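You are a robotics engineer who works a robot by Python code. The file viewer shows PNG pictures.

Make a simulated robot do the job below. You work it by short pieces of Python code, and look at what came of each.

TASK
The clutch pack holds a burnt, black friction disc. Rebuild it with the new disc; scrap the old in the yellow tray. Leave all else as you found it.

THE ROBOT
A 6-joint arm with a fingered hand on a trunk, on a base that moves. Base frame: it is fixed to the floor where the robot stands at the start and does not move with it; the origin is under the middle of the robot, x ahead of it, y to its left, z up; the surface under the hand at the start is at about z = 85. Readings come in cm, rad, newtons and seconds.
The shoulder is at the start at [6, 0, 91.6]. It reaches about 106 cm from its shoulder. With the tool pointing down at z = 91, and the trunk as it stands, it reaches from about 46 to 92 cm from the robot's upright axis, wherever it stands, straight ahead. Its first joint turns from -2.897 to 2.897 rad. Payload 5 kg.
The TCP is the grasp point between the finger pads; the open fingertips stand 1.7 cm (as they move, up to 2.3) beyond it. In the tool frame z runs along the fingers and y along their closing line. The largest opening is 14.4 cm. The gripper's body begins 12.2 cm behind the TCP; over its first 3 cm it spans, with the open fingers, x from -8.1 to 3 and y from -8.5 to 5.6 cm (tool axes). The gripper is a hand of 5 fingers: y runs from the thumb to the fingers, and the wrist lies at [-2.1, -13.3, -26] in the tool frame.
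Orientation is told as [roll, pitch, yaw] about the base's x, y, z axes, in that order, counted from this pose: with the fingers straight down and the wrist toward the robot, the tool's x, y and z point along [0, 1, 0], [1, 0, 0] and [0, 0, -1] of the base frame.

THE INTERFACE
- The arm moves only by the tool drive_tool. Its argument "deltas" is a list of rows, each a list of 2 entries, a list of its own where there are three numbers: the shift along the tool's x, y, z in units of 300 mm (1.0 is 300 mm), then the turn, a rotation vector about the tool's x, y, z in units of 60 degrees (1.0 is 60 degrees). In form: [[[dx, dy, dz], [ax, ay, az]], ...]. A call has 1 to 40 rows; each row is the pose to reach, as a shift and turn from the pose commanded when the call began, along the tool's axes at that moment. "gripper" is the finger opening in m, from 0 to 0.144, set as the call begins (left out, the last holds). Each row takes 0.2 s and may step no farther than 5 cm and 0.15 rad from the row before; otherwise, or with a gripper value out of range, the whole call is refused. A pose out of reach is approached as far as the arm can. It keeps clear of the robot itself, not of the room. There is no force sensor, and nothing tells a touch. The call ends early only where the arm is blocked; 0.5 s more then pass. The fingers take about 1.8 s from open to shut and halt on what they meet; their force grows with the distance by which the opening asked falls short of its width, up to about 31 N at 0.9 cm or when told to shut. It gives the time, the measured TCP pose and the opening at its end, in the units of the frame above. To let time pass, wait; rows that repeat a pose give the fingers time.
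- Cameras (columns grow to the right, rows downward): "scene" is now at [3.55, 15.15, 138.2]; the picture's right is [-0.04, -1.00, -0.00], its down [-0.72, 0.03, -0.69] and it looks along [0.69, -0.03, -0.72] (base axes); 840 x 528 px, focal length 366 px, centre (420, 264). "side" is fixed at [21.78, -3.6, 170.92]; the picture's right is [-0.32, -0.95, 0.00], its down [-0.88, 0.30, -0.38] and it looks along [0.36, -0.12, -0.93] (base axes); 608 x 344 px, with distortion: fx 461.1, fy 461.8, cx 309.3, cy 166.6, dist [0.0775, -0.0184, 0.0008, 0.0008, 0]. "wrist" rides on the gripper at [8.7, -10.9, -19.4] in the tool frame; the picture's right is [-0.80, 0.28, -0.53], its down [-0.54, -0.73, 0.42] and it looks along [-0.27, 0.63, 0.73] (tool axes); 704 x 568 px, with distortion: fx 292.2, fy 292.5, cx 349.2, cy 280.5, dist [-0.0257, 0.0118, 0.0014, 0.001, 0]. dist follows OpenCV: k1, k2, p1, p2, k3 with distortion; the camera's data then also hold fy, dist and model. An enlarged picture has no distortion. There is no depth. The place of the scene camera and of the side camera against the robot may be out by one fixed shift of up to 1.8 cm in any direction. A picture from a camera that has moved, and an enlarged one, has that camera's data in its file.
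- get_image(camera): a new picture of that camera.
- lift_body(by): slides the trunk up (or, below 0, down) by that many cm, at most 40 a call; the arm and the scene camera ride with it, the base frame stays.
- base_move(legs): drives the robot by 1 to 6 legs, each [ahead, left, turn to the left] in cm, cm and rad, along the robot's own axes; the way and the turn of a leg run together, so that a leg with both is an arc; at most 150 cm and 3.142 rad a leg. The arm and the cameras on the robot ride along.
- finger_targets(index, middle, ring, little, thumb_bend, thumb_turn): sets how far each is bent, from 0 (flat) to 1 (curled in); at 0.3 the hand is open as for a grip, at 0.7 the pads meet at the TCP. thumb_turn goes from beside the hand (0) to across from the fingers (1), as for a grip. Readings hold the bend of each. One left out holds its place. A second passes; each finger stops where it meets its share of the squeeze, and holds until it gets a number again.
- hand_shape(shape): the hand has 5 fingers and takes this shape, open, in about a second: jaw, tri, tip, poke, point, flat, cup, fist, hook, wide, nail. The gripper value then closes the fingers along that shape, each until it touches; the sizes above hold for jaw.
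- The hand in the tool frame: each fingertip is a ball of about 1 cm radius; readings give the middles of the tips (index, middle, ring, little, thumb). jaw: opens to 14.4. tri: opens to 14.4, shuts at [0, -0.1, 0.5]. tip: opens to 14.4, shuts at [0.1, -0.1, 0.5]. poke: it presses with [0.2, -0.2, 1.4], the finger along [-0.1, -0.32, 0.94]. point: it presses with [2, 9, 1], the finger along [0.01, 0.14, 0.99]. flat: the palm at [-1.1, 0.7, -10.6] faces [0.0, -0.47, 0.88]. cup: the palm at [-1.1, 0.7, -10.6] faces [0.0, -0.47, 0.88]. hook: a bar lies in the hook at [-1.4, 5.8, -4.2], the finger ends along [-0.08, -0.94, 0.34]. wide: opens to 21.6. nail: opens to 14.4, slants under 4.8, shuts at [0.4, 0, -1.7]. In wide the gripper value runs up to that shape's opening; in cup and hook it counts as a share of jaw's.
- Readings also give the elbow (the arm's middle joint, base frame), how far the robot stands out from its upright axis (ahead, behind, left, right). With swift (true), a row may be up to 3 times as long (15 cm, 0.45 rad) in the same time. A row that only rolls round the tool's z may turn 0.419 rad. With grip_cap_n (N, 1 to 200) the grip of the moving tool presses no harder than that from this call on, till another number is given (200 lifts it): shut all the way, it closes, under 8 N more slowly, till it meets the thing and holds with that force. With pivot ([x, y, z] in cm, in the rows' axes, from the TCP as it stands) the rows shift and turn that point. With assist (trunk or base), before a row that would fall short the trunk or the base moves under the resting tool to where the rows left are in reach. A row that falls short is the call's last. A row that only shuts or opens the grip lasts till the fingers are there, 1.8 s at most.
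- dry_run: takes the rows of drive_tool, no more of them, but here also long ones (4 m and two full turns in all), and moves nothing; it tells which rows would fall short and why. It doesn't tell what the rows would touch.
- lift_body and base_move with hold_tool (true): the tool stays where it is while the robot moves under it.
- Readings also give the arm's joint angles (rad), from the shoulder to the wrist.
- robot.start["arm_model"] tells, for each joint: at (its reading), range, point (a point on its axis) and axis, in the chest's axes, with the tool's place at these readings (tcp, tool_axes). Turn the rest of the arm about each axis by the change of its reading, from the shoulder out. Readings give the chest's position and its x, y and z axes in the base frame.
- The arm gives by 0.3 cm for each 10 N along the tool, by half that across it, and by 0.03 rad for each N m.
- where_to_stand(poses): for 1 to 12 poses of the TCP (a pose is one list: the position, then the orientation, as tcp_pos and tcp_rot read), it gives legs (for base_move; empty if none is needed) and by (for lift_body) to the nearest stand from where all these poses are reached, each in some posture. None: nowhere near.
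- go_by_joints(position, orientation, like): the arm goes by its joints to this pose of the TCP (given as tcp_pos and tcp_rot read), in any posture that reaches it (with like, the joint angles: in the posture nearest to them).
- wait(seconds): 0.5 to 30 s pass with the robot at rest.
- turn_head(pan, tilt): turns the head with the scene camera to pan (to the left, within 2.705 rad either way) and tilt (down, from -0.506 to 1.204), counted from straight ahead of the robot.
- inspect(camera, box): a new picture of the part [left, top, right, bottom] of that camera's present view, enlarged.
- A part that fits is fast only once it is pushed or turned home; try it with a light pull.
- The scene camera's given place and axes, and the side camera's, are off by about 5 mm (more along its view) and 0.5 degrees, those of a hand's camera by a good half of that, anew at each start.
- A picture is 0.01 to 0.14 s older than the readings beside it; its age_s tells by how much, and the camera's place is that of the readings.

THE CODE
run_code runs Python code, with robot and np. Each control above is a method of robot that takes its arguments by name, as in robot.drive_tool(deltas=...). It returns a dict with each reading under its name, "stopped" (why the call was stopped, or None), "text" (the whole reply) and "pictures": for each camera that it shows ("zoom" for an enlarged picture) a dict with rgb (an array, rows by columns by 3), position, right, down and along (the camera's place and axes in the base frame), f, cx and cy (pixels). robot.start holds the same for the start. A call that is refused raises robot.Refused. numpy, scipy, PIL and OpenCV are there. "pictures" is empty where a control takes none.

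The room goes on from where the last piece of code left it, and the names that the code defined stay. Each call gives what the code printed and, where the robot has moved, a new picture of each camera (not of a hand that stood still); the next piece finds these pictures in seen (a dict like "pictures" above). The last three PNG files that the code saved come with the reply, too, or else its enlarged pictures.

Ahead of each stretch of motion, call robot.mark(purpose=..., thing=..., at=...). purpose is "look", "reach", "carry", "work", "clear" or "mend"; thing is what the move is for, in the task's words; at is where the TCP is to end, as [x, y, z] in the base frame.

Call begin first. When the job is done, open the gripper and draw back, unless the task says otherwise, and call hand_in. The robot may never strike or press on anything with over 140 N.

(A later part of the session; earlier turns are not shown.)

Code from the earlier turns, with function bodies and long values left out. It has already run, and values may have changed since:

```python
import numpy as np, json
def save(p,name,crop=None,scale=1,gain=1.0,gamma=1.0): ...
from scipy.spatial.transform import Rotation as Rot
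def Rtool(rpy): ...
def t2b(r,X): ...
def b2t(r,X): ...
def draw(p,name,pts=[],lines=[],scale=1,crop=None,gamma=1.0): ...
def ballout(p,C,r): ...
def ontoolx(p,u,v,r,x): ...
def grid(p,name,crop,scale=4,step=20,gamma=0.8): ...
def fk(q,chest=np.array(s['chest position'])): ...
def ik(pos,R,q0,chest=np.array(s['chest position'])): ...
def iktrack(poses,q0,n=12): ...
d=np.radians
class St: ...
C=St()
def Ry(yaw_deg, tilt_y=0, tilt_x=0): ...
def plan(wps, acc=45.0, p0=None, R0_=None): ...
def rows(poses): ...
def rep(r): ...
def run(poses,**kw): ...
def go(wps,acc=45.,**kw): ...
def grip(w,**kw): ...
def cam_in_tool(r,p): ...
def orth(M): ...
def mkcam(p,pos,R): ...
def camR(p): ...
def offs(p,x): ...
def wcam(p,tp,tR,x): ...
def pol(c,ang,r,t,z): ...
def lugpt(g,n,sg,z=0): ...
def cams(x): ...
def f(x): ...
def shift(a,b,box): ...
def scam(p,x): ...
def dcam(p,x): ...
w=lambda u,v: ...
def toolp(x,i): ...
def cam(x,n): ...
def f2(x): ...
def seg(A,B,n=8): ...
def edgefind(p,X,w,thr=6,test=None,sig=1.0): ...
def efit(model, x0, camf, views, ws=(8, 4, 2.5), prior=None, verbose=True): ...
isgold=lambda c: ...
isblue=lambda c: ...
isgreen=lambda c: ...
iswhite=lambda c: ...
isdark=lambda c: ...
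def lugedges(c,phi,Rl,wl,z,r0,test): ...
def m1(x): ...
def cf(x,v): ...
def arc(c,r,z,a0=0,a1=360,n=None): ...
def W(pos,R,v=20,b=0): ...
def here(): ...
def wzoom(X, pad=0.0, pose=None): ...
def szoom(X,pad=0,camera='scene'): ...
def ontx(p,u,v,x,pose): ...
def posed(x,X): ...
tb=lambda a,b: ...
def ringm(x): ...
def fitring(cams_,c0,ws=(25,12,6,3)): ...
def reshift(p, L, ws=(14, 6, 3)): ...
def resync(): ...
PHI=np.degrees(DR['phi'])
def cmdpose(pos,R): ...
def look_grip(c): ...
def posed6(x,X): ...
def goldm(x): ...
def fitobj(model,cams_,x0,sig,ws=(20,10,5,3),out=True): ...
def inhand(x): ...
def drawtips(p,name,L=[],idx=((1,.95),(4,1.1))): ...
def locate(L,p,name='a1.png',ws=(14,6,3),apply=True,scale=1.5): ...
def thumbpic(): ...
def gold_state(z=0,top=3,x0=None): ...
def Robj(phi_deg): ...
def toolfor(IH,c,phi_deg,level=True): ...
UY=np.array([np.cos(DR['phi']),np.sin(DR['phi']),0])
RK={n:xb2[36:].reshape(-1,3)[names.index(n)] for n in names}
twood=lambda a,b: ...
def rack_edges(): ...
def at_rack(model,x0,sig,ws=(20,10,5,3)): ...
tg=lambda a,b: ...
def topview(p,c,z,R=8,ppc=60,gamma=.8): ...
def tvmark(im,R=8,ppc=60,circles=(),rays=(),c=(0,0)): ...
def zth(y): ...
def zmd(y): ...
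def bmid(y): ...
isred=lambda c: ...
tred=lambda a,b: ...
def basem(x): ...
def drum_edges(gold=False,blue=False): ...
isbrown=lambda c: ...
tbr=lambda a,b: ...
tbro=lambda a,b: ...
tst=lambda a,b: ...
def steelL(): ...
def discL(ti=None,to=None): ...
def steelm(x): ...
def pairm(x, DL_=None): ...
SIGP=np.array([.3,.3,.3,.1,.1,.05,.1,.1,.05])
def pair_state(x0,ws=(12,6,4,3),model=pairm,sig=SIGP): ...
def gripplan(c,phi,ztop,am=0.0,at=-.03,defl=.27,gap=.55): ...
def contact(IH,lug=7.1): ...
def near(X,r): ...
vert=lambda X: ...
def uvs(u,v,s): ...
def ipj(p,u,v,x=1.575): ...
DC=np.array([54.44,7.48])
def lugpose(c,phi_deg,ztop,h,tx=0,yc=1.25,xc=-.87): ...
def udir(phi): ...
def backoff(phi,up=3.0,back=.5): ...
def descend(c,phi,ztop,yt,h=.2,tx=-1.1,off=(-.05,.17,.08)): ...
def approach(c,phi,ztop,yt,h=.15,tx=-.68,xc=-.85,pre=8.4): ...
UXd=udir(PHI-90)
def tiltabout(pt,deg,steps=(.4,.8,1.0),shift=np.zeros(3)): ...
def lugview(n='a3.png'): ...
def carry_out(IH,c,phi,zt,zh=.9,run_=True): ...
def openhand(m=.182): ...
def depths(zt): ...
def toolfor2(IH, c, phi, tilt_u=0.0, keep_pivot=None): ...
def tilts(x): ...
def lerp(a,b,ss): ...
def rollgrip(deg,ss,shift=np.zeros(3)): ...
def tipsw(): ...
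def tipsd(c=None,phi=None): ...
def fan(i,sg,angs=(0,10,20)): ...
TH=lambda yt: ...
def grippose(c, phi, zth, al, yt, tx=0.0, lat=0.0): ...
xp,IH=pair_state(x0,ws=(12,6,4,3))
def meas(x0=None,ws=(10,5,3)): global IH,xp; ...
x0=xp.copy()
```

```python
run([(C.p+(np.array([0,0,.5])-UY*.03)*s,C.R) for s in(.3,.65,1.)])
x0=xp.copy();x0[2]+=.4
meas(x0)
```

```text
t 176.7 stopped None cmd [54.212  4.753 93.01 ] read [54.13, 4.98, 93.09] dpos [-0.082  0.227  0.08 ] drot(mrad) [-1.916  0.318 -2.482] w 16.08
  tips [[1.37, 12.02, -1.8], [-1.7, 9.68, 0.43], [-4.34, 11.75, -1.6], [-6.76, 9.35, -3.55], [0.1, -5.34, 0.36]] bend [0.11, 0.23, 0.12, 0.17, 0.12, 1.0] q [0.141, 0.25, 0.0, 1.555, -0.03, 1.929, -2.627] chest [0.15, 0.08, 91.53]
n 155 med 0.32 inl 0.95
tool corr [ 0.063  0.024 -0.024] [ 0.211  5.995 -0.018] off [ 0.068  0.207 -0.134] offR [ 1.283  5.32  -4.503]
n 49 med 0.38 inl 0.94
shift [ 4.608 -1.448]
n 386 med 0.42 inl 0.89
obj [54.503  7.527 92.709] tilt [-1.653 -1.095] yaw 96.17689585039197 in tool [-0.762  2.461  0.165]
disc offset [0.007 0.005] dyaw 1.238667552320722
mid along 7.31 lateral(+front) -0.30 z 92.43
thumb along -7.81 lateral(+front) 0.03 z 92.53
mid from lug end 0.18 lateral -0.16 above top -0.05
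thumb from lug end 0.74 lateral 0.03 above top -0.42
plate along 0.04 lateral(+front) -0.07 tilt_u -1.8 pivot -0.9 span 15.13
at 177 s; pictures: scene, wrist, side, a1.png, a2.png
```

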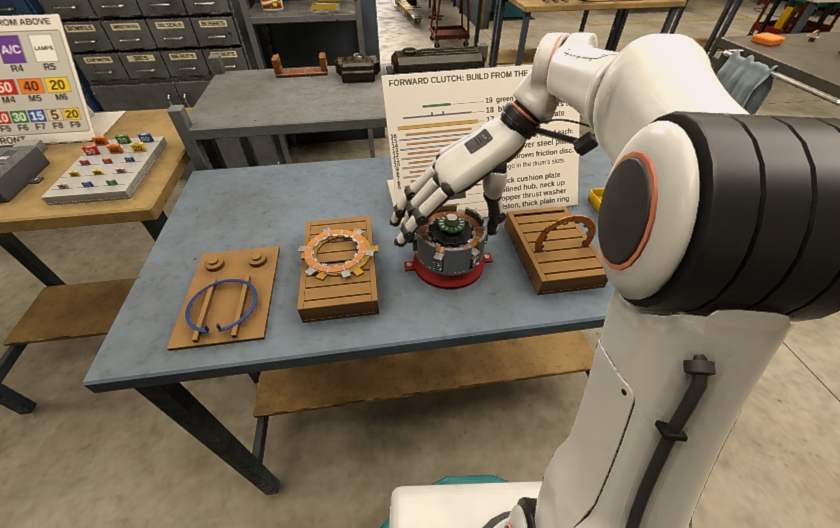

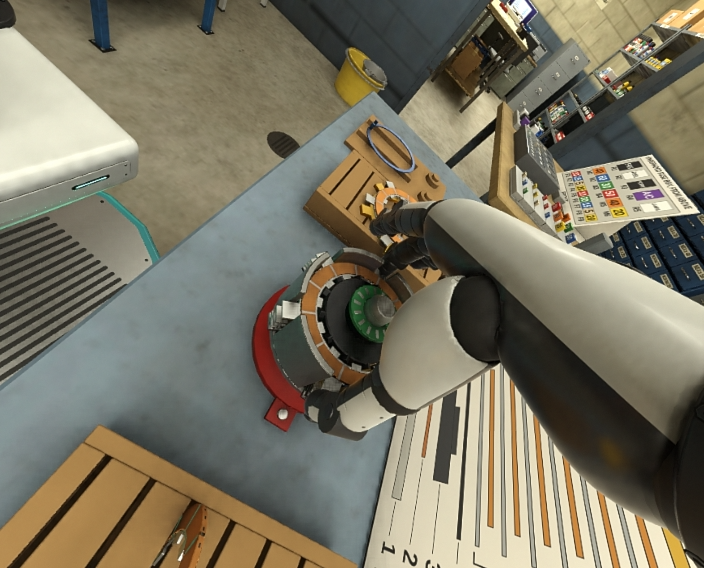

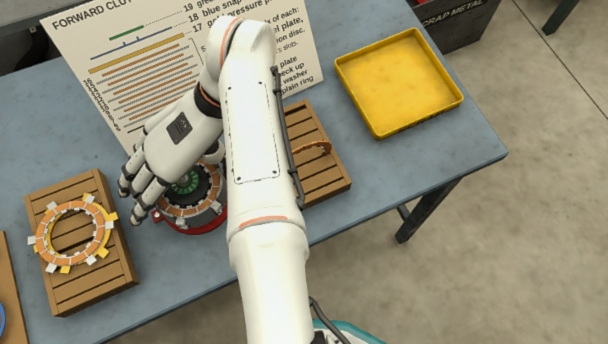

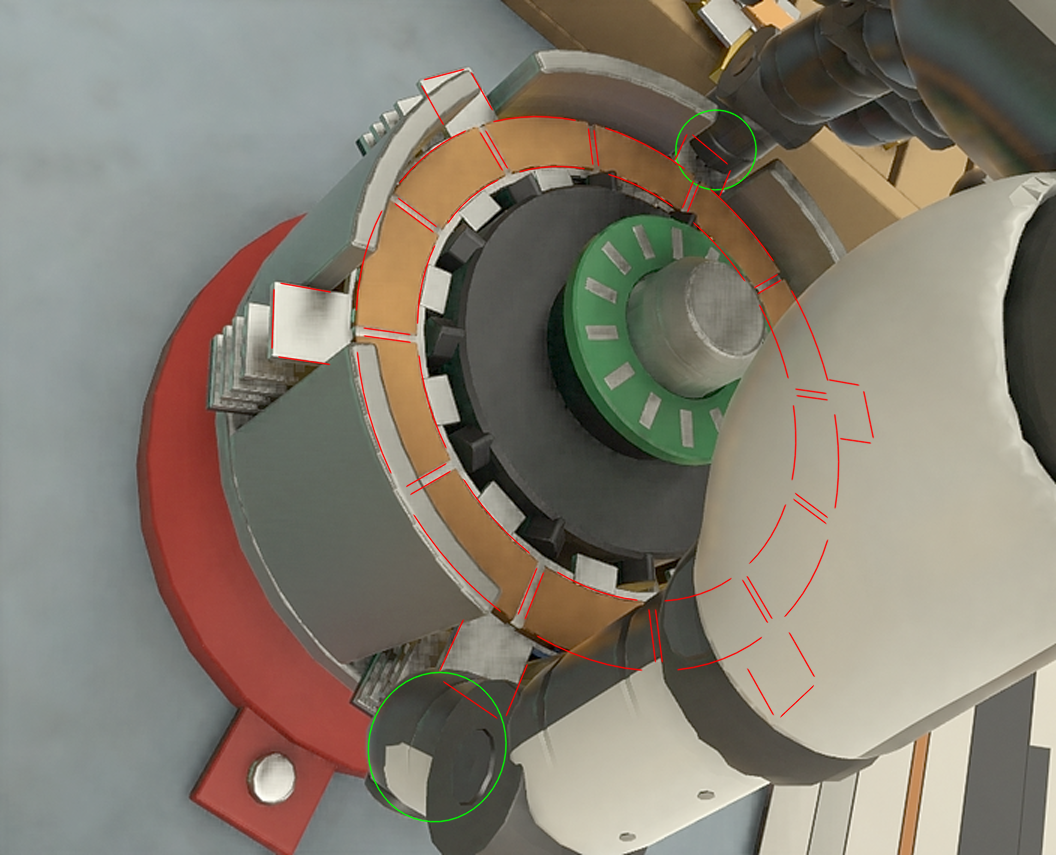

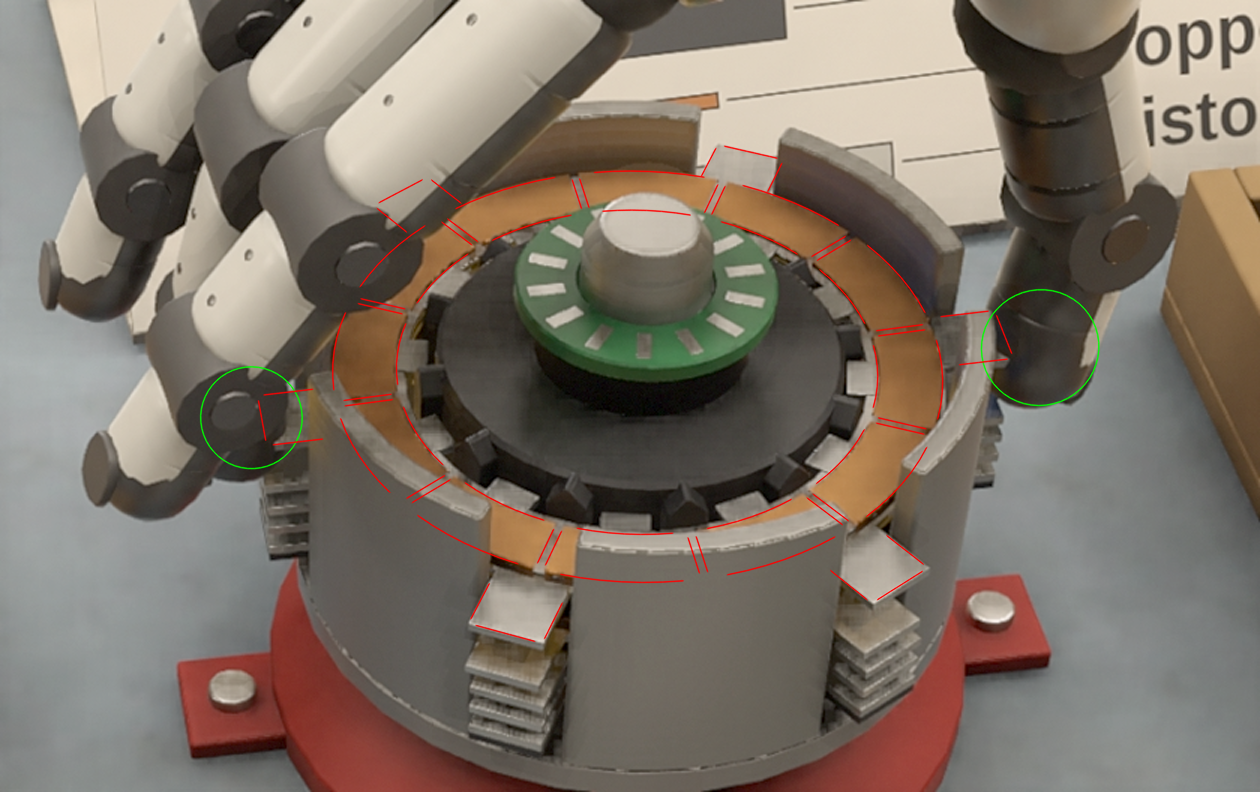

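```python
def objmove(dp,dtu=0.,ss=(.2,.5,.8,1.)):
    # shift the held plate by dp and raise its middle side by dtu deg about its centre
    piv=C.p+C.R@IH[0];ax=np.cross(udir(np.degrees(xp[5])),[0,0,1]);ps=[]
    for s in ss:
        Rn=Rot.from_rotvec(ax*d(dtu*s)).as_matrix()@C.R;ps.append((piv+np.array(dp)*s-Rn@IH[0],Rn))
    return ps
def pred():
    tp,tR=here();x=xp.copy();x[:3]=tp+tR@IH[0];R=tR@IH[1];n=R[:,2];v=np.cross([0,0,1],n);v=v/max(np.linalg.norm(v),1e-9)*np.arccos(n[2])
    x[3:5]=v[:2];Rz=Rot.from_rotvec(-v).as_matrix()@R;x[5]=np.arctan2(Rz[1,0],Rz[0,0]);return x
run(objmove([-.09,-.03,1.0],0.8))
meas(pred())
```

```text
t 177.8 stopped None cmd [54.122  4.721 93.975] read [54.1, 4.81, 94.12] dpos [-0.022  0.089  0.145] drot(mrad) [-2.457 -1.294 -0.488] w 16.08
  tips [[1.37, 12.02, -1.8], [-1.7, 9.68, 0.43], [-4.34, 11.75, -1.6], [-6.76, 9.35, -3.55], [0.1, -5.34, 0.36]] bend [0.11, 0.23, 0.12, 0.17, 0.12, 1.0] q [0.15, 0.244, 0.0, 1.539, -0.037, 1.965, -2.642] chest [0.15, 0.07, 91.54]
n 191 med 0.35 inl 0.93
tool corr [-0.016 -0.039  0.148] [2.373 2.989 0.013] off [0.052 0.167 0.013] offR [ 2.911  0.701 -2.482]
n 51 med 0.39 inl 0.9
shift [ 4.17 -1.3 ]
n 454 med 0.43 inl 0.88
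obj [54.405  7.475 93.833] tilt [-0.568 -2.368] yaw 96.21713857397857 in tool [-0.778  2.475  0.193]
disc offset [0.006 0.008] dyaw 1.2737498719358524
mid along 7.26 lateral(+front) -0.16 z 93.70
thumb along -7.86 lateral(+front) 0.13 z 93.56
mid from lug end 0.17 lateral -0.14 above top -0.04
thumb from lug end 0.76 lateral 0.04 above top -0.38
plate along -0.00 lateral(+front) 0.04 tilt_u -0.8 pivot -2.3 span 15.13
at 178 s; pictures: scene, wrist, side, a1.png, a2.png
```

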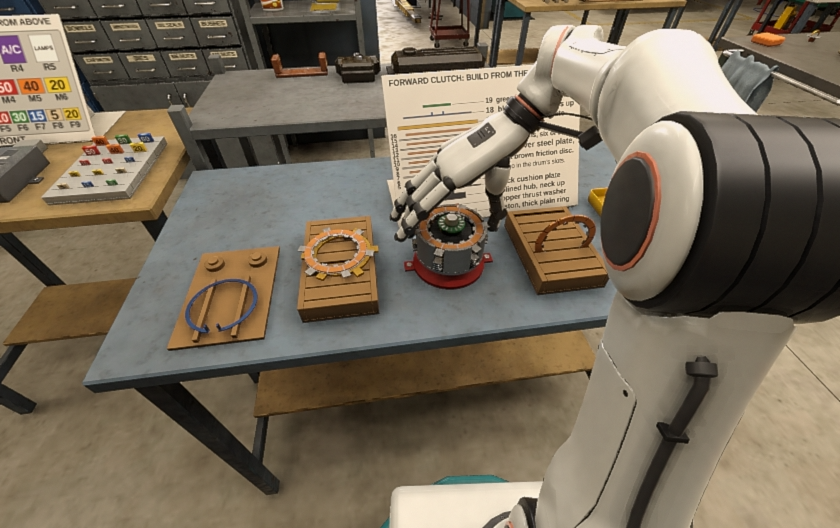

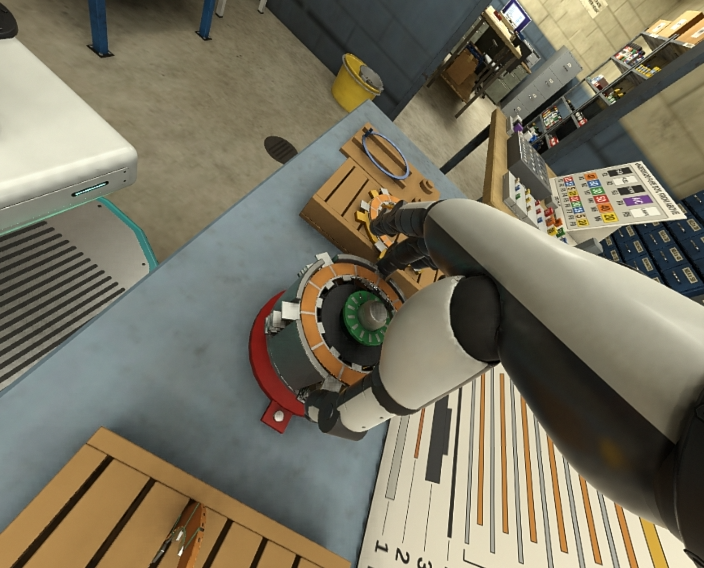

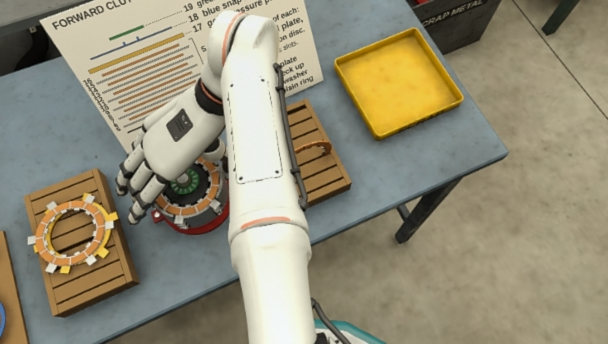

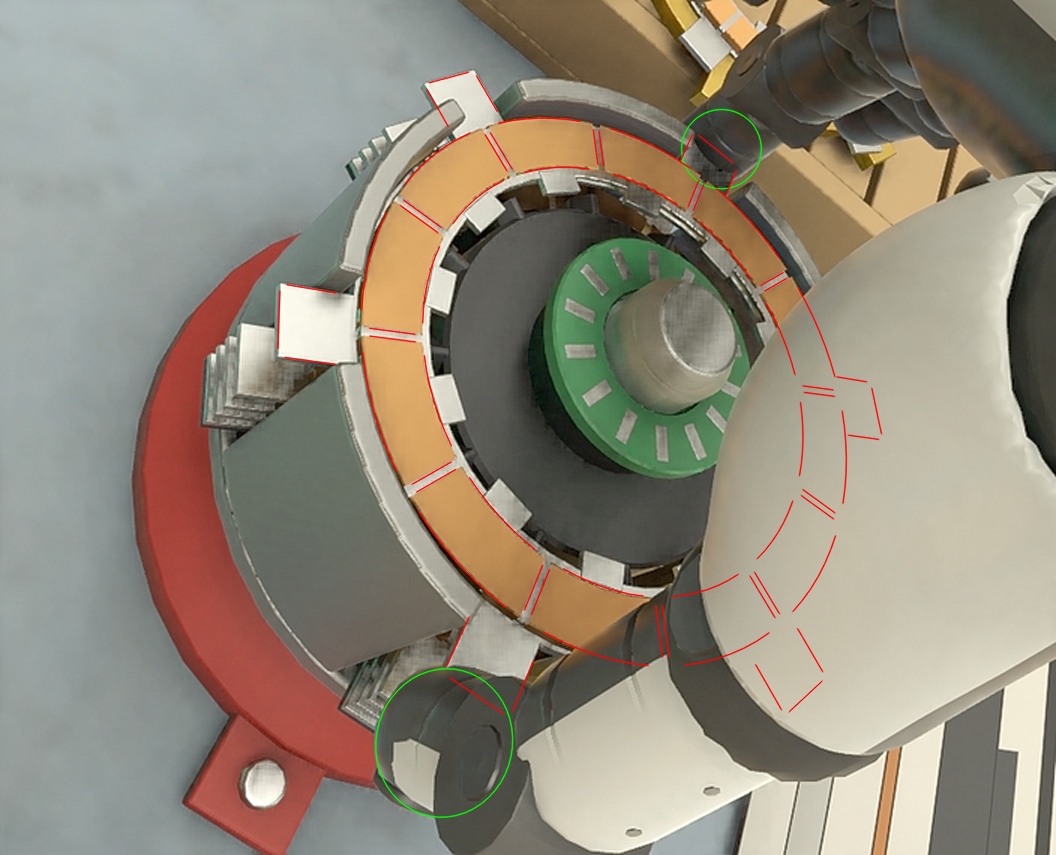

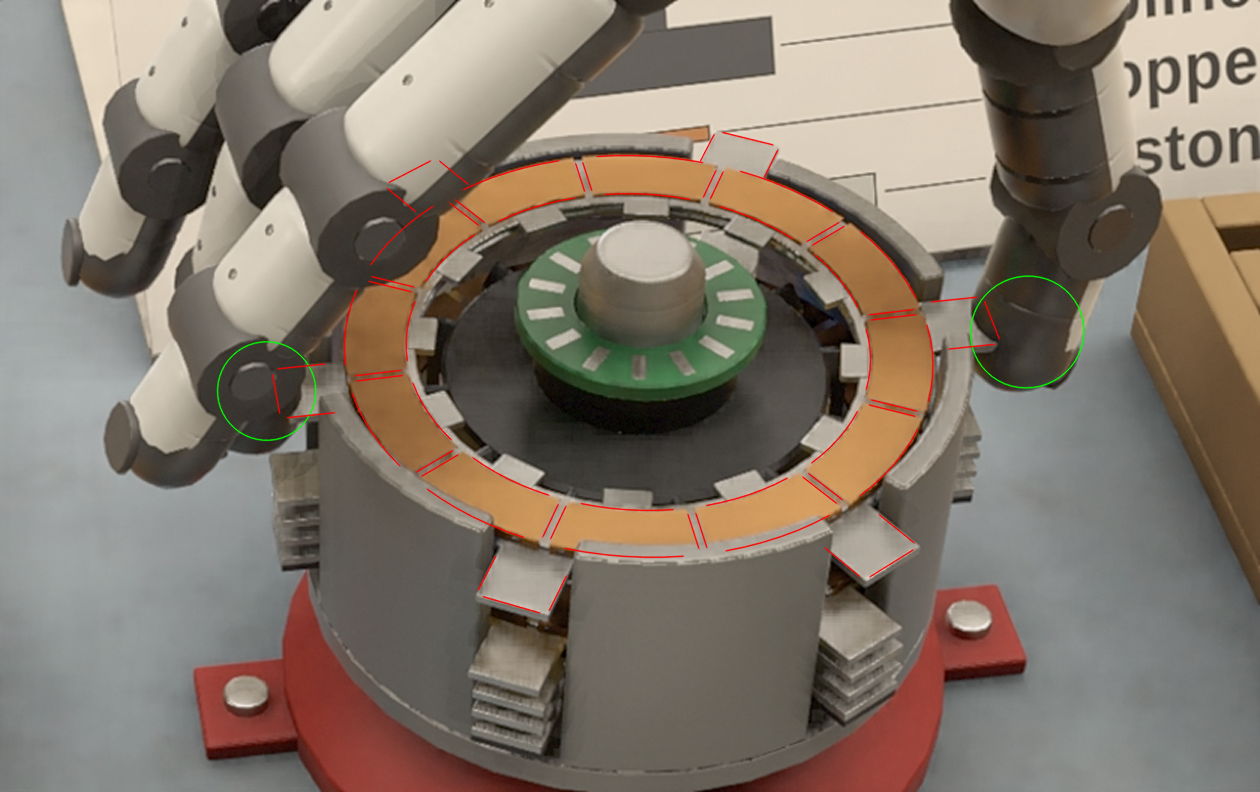

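```python
run(objmove([0.03,0.02,2.6],0.5,ss=(.08,.22,.42,.66,.88,1.)))
meas(pred())
x6,_=None,None
psn=reshift(szoom(np.r_[arc([53.5,28.6,89.7],10,0),arc([53.5,28.6,89.7],10,2),[RK['LR_FR'],RK['LR_FL']]],3),rack_edges())
x6=fitobj(pairm,{'s':psn},np.r_[53.555,28.72,89.70,0,0,d(82.9),0,0,0],np.array([.5,.5,.01,.002,.002,.1,.3,.3,.1]),out=False,ws=(10,5,3));print(x6,np.degrees(x6[5]))
draw(psn,'a3.png',lines=[(X,(255,0,0)) for _,X,_ in pairm(x6)],scale=1.3,gamma=.8)
```

```text
t 179.3 stopped None cmd [54.153  4.74  96.552] read [54.12, 4.86, 96.6] dpos [-0.033  0.12   0.048] drot(mrad) [-2.346 -0.289  1.508] w 16.08
  tips [[1.37, 12.02, -1.8], [-1.7, 9.68, 0.43], [-4.34, 11.75, -1.6], [-6.76, 9.35, -3.55], [0.1, -5.34, 0.36]] bend [0.11, 0.23, 0.12, 0.17, 0.12, 1.0] q [0.154, 0.241, 0.0, 1.487, -0.068, 2.04, -2.653] chest [0.15, 0.07, 91.53]
n 165 med 0.3 inl 0.92
tool corr [ 0.028 -0.043 -0.111] [0.837 2.778 0.015] off [ 0.081  0.124 -0.097] offR [ 1.489  1.489 -0.48 ]
n 36 med 0.43 inl 0.89
shift [ 3.22  -1.231]
n 500 med 0.43 inl 0.92
obj [54.456  7.455 96.329] tilt [-0.252 -0.903] yaw 96.35393102507953 in tool [-0.777  2.478  0.183]
disc offset [0.005 0.001] dyaw 1.2078813900656122
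mid along 7.24 lateral(+front) -0.20 z 96.24
thumb along -7.89 lateral(+front) 0.06 z 95.99
mid from lug end 0.16 lateral -0.15 above top -0.05
thumb from lug end 0.76 lateral 0.04 above top -0.39
plate along -0.03 lateral(+front) -0.01 tilt_u -0.4 pivot -0.9 span 15.13
n 146 med 0.61 inl 0.97
shift [ 0.456 -0.307]
n 316 med 0.36 inl 0.95
[53.523 28.828 89.698  0.     0.     1.451 -0.011  0.013 -0.   ] 83.11448174866969
at 179 s; pictures: scene, wrist, side, a1.png, a2.png, a3.png
```

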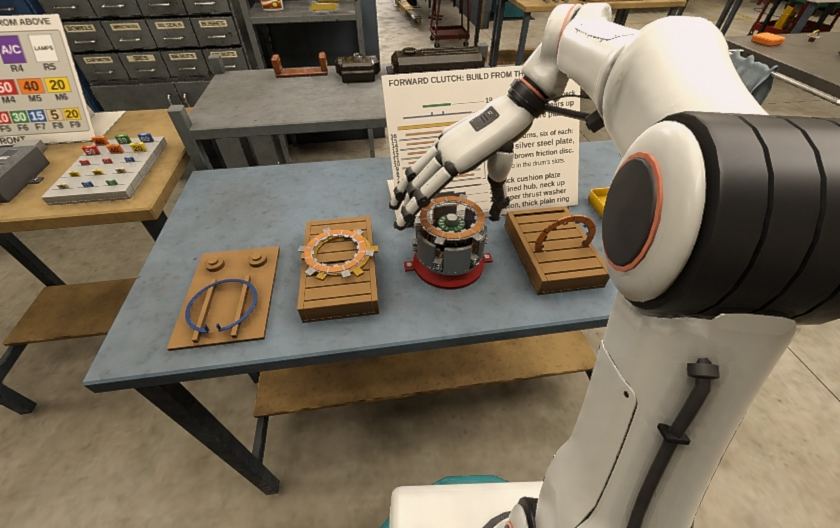

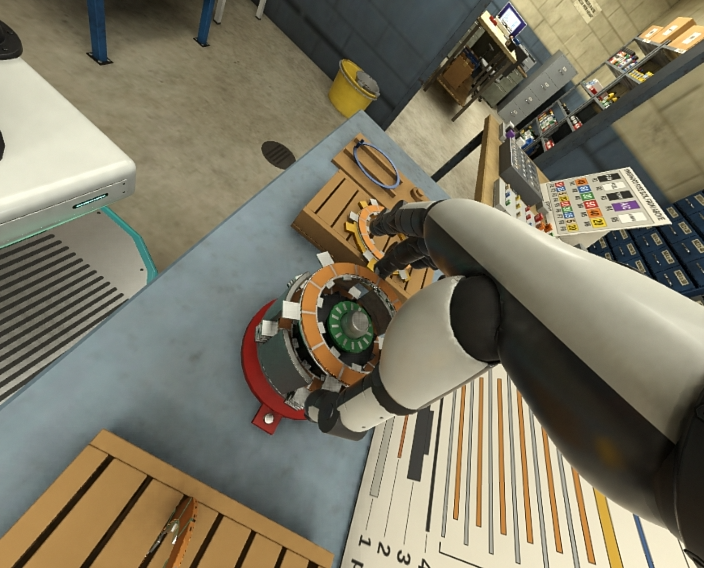

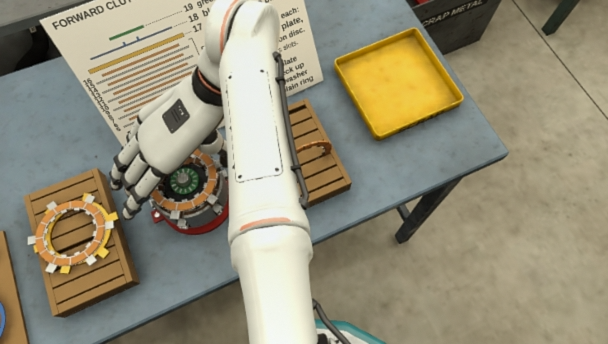

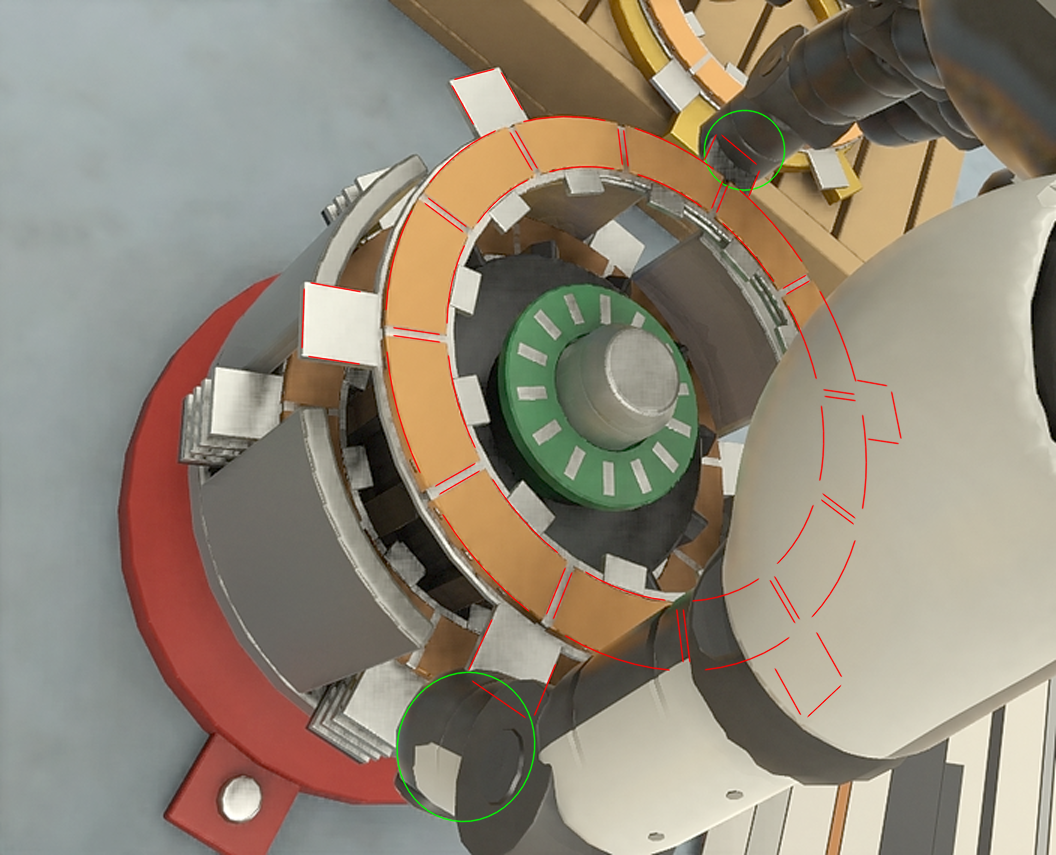

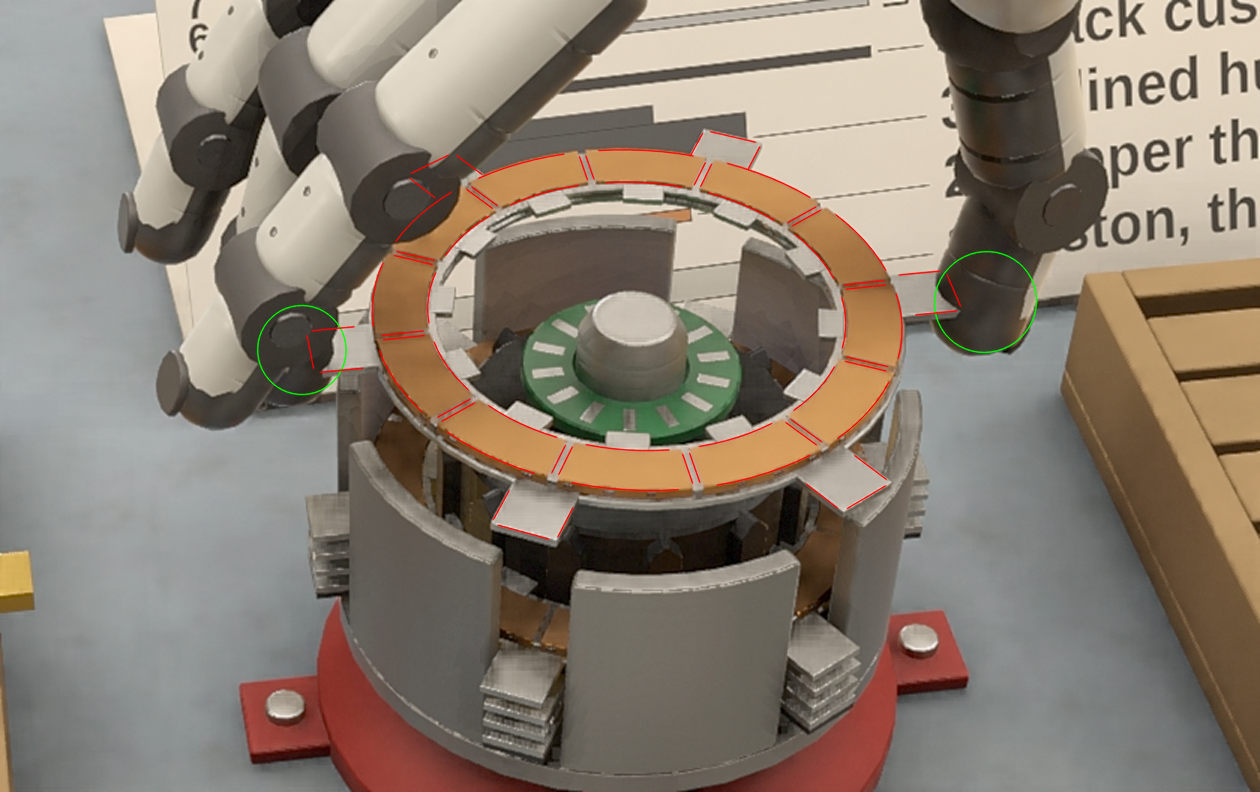

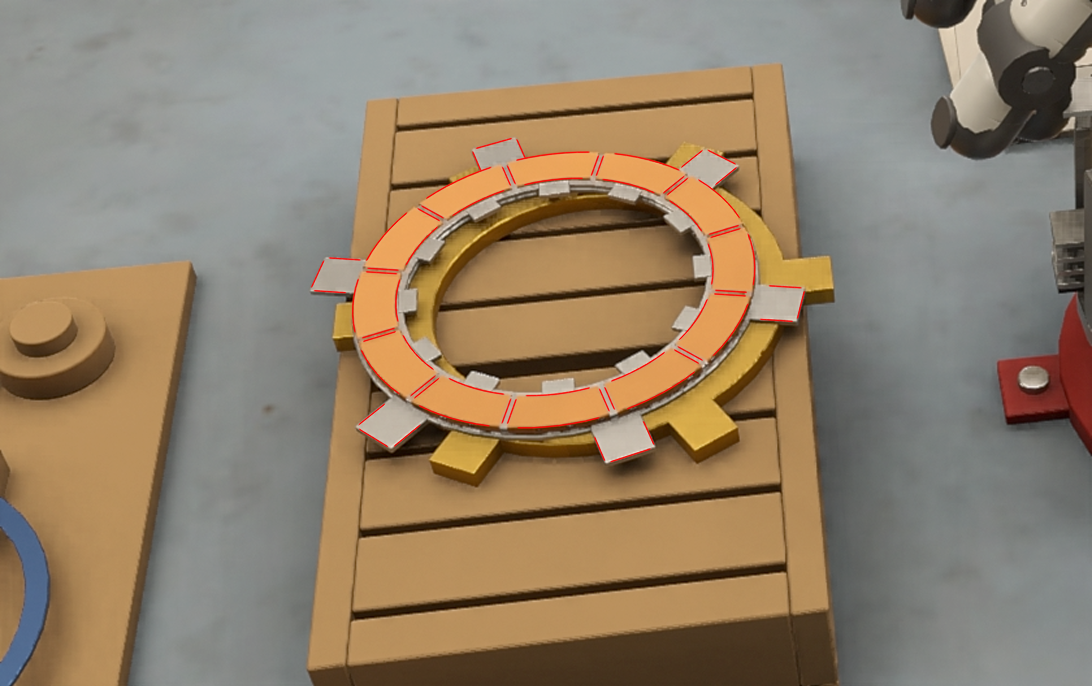

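```python
P6=x6.copy();ph5=113.;c5=np.r_[P6[:2],0]-udir(ph5)*.33+[0,-.1,0]
robot.mark(purpose='carry',thing='steel plate with friction disc',at=list(map(float,toolfor(IH,[c5[0],c5[1],90.2],ph5)[0])))
IH5=IH
carry_out(IH,c5,ph5,90.2,zh=.9)
def measr(x0=None,ws=(20,10,5,3),model=pairm,sig=SIGP):
    global xp,IH
    x0=pred() if x0 is None else x0
    xp,IH=at_rack(model,x0,sig,ws=ws);contact(IH);tu,pv=tilts(xp)
    print('disc',xp[6:8],np.degrees(xp[8:9]),'tilt_u %.1f pivot %.1f span %.2f'%(tu,pv,np.linalg.norm(np.subtract(C.last['fingertips'][1],C.last['fingertips'][4]))));print(tipsw()[[1,4]])
measr()
```

```text
13 every row is in reach
fingertips at the last pose, as now be
t 183.0 stopped None cmd [54.102 25.754 91.315] read [54.08, 25.91, 91.44] dpos [-0.022  0.156  0.125] drot(mrad) [-3.639  2.823 -2.566] w 16.08
  tips [[1.4, 12.11, -1.78], [-1.65, 9.75, 0.52], [-4.34, 11.75, -1.6], [-6.76, 9.35, -3.55], [0.1, -5.34, 0.36]] bend [0.11, 0.23, 0.12, 0.17, 0.12, 1.0] q [-0.253, 0.41, 0.0, 1.386, 0.042, 1.885, -2.503] chest [0.16, 0.13, 91.54]
n 122 med 0.08 inl 0.99
tool corr [ 0.127  0.027 -0.077] [-0.278  0.113 -2.104] off [-0.023  0.207 -0.017] offR [-0.912  1.944 -6.668]
n 102 med 0.65 inl 0.85
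shift [ 1.259 -0.266]
n 431 med 0.5 inl 0.87
obj [53.583 28.375 91.302] tilt [-0.214 -0.51 ] yaw 112.44980577954792 in tool [-0.728  2.354  0.053]
mid from lug end 0.36 lateral -0.10 above top -0.23
thumb from lug end 0.62 lateral -0.02 above top -0.55
disc [0.006 0.016] [1.24] tilt_u -0.4 pivot -0.4 span 15.19
[[50.824 35.309 91.02 ]
 [56.554 21.241 90.801]]
at 183 s; pictures: scene, wrist, side, a1.png, a2.png
```

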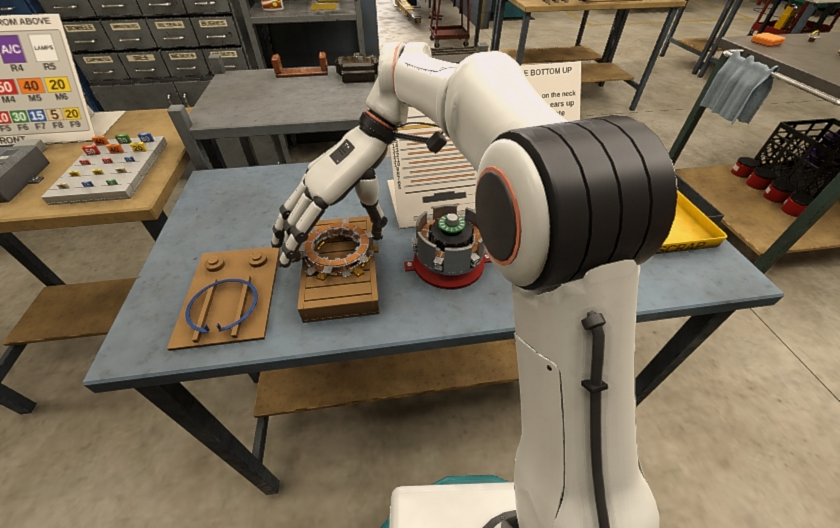

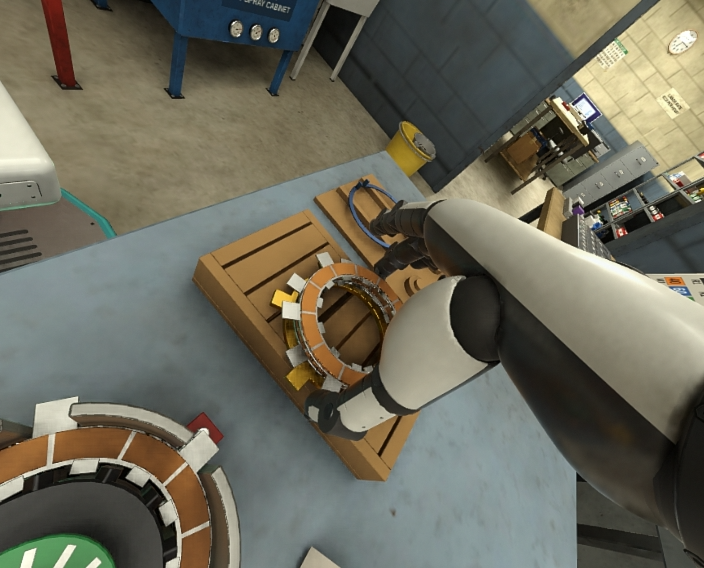

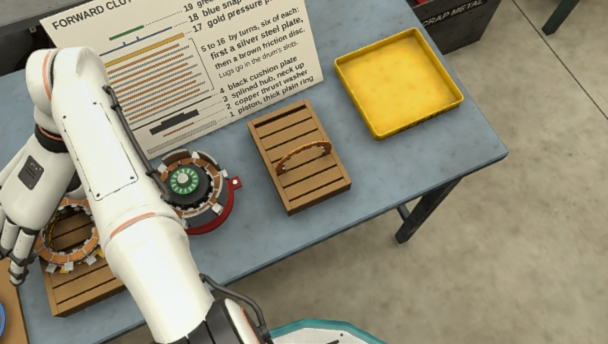

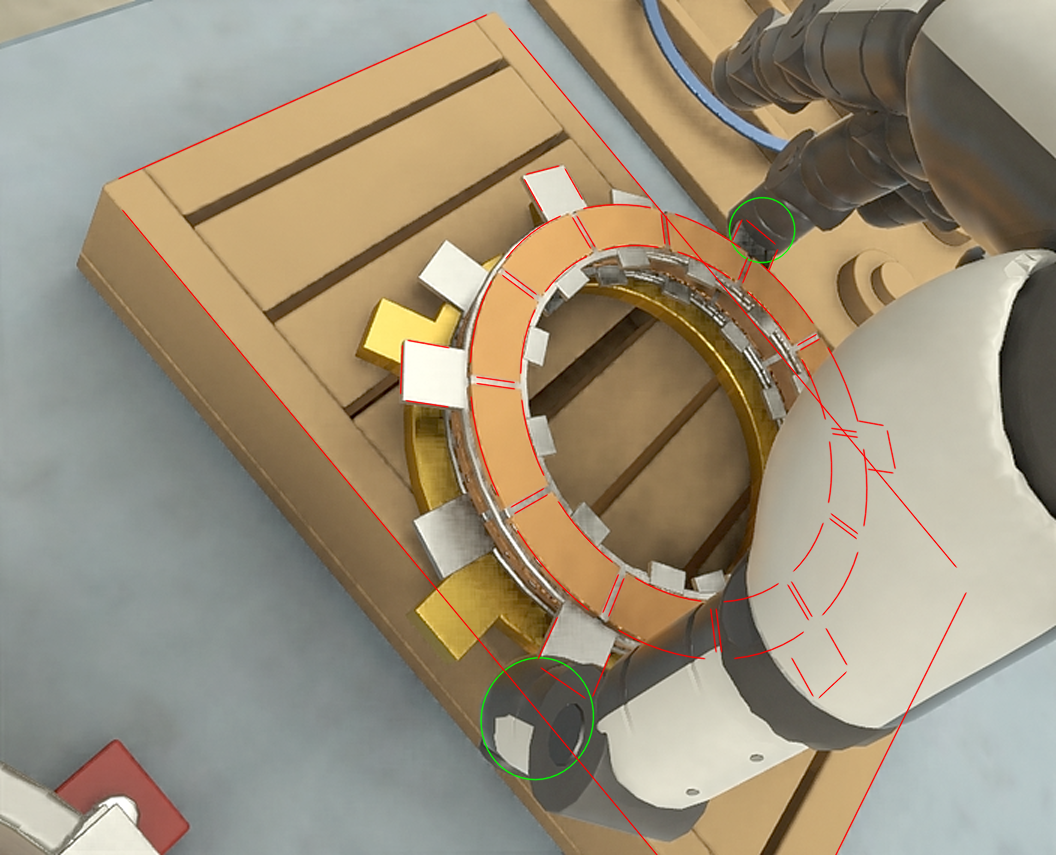

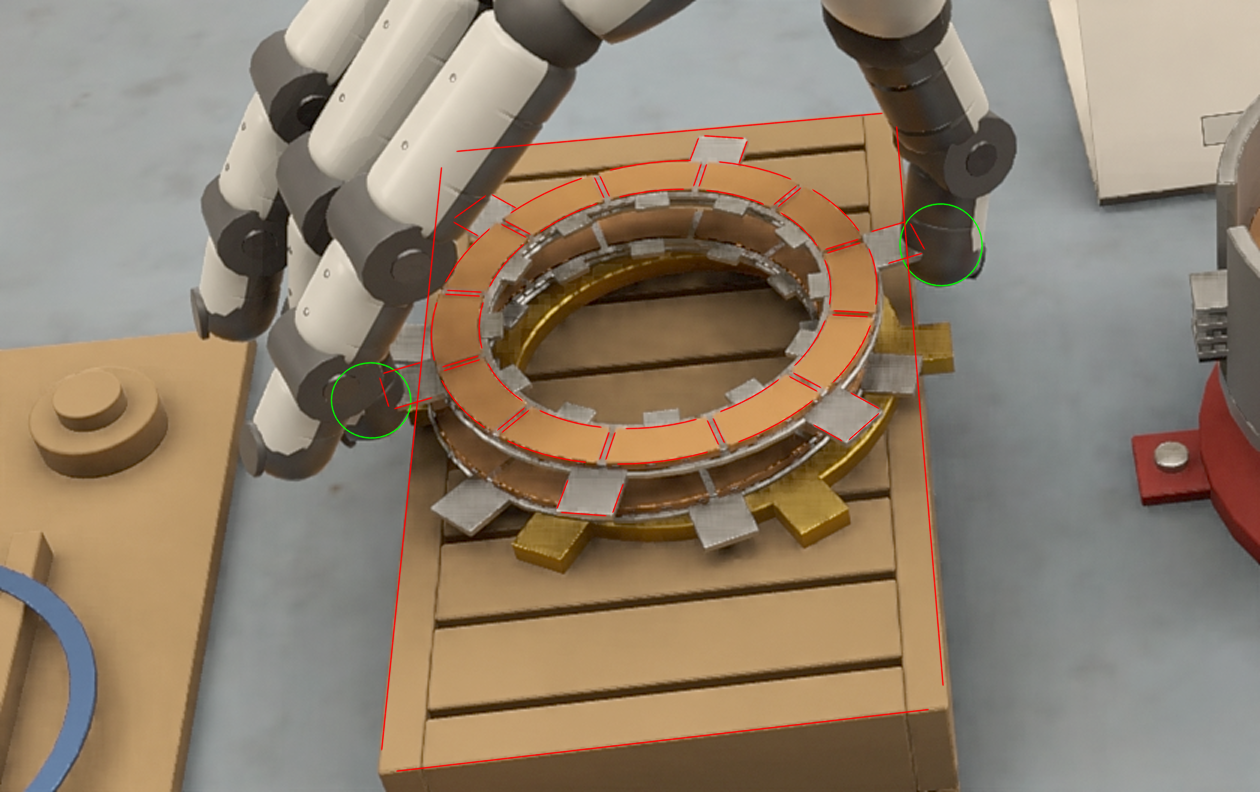

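```python
run(objmove([0.0,0.03,-1.08],0.3,ss=(.25,.6,.88,1.)))
robot.mark(purpose='clear',thing='steel plate with friction disc',at=list(map(float,C.p+[0,0,3])))
rep(robot.finger_targets(middle=0.168))
backoff(ph5,up=3.0,back=.5)
x0=np.r_[53.5,28.7,90.2,0,0,d(112.5),0,0,0.02]
measr(x0,ws=(14,8,5,3));P5=xp.copy()
```

```text
t 184.1 stopped None cmd [54.102 25.784 90.223] read [53.97, 25.9, 90.45] dpos [-0.132  0.116  0.227] drot(mrad) [-3.139  1.513 -2.604] w 16.08
  tips [[1.4, 12.11, -1.78], [-1.65, 9.75, 0.52], [-4.34, 11.75, -1.6], [-6.76, 9.35, -3.55], [0.1, -5.34, 0.36]] bend [0.11, 0.23, 0.12, 0.17, 0.12, 1.0] q [-0.251, 0.414, 0.0, 1.407, 0.059, 1.859, -2.51] chest [0.16, 0.13, 91.53]
t 185.2 stopped None cmd [54.102 25.784 90.223] read [54.09, 25.98, 90.37] dpos [-0.012  0.196  0.147] drot(mrad) [-0.903  1.613 -5.632] w 16.12
  tips [[1.4, 12.11, -1.78], [-1.63, 11.59, -0.3], [-4.34, 11.75, -1.6], [-6.76, 9.35, -3.55], [0.1, -5.34, 0.36]] bend [0.11, 0.16, 0.12, 0.17, 0.16, 1.0] q [-0.25, 0.414, 0.0, 1.405, 0.059, 1.861, -2.51] chest [0.15, 0.13, 91.54]
t 186.2 stopped None cmd [54.297 25.324 93.223] read [54.27, 25.44, 93.41] dpos [-0.027  0.116  0.187] drot(mrad) [-0.903  1.613 -5.632] w 16.11
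  tips [[1.4, 12.11, -1.78], [-1.54, 11.61, -0.34], [-4.34, 11.75, -1.6], [-6.76, 9.35, -3.55], [0.1, -5.34, 0.36]] bend [0.11, 0.16, 0.12, 0.17, 0.16, 1.0] q [-0.241, 0.407, 0.0, 1.344, 0.016, 1.944, -2.519] chest [0.15, 0.13, 91.53]
n 120 med 0.05 inl 0.99
tool corr [ 0.08  -0.046  0.095] [ 0.085  0.057 -0.047] off [0.057 0.162 0.078] offR [ 2.186  0.679 -7.677]
n 126 med 0.55 inl 0.85
shift [ 3.309 -0.675]
n 559 med 0.55 inl 0.89
obj [53.459 28.755 90.159] tilt [-0.097 -0.077] yaw 113.02163064282757 in tool [-0.798  3.192  3.247]
mid from lug end 1.22 lateral 0.07 above top 3.88
thumb from lug end 1.57 lateral 0.03 above top 2.59
disc [-0.002  0.011] [1.146] tilt_u -0.1 pivot -0.0 span 17.04
[[50.136 36.392 94.021]
 [56.824 20.766 92.764]]
at 186 s; pictures: scene, wrist, side, a1.png, a2.png
```

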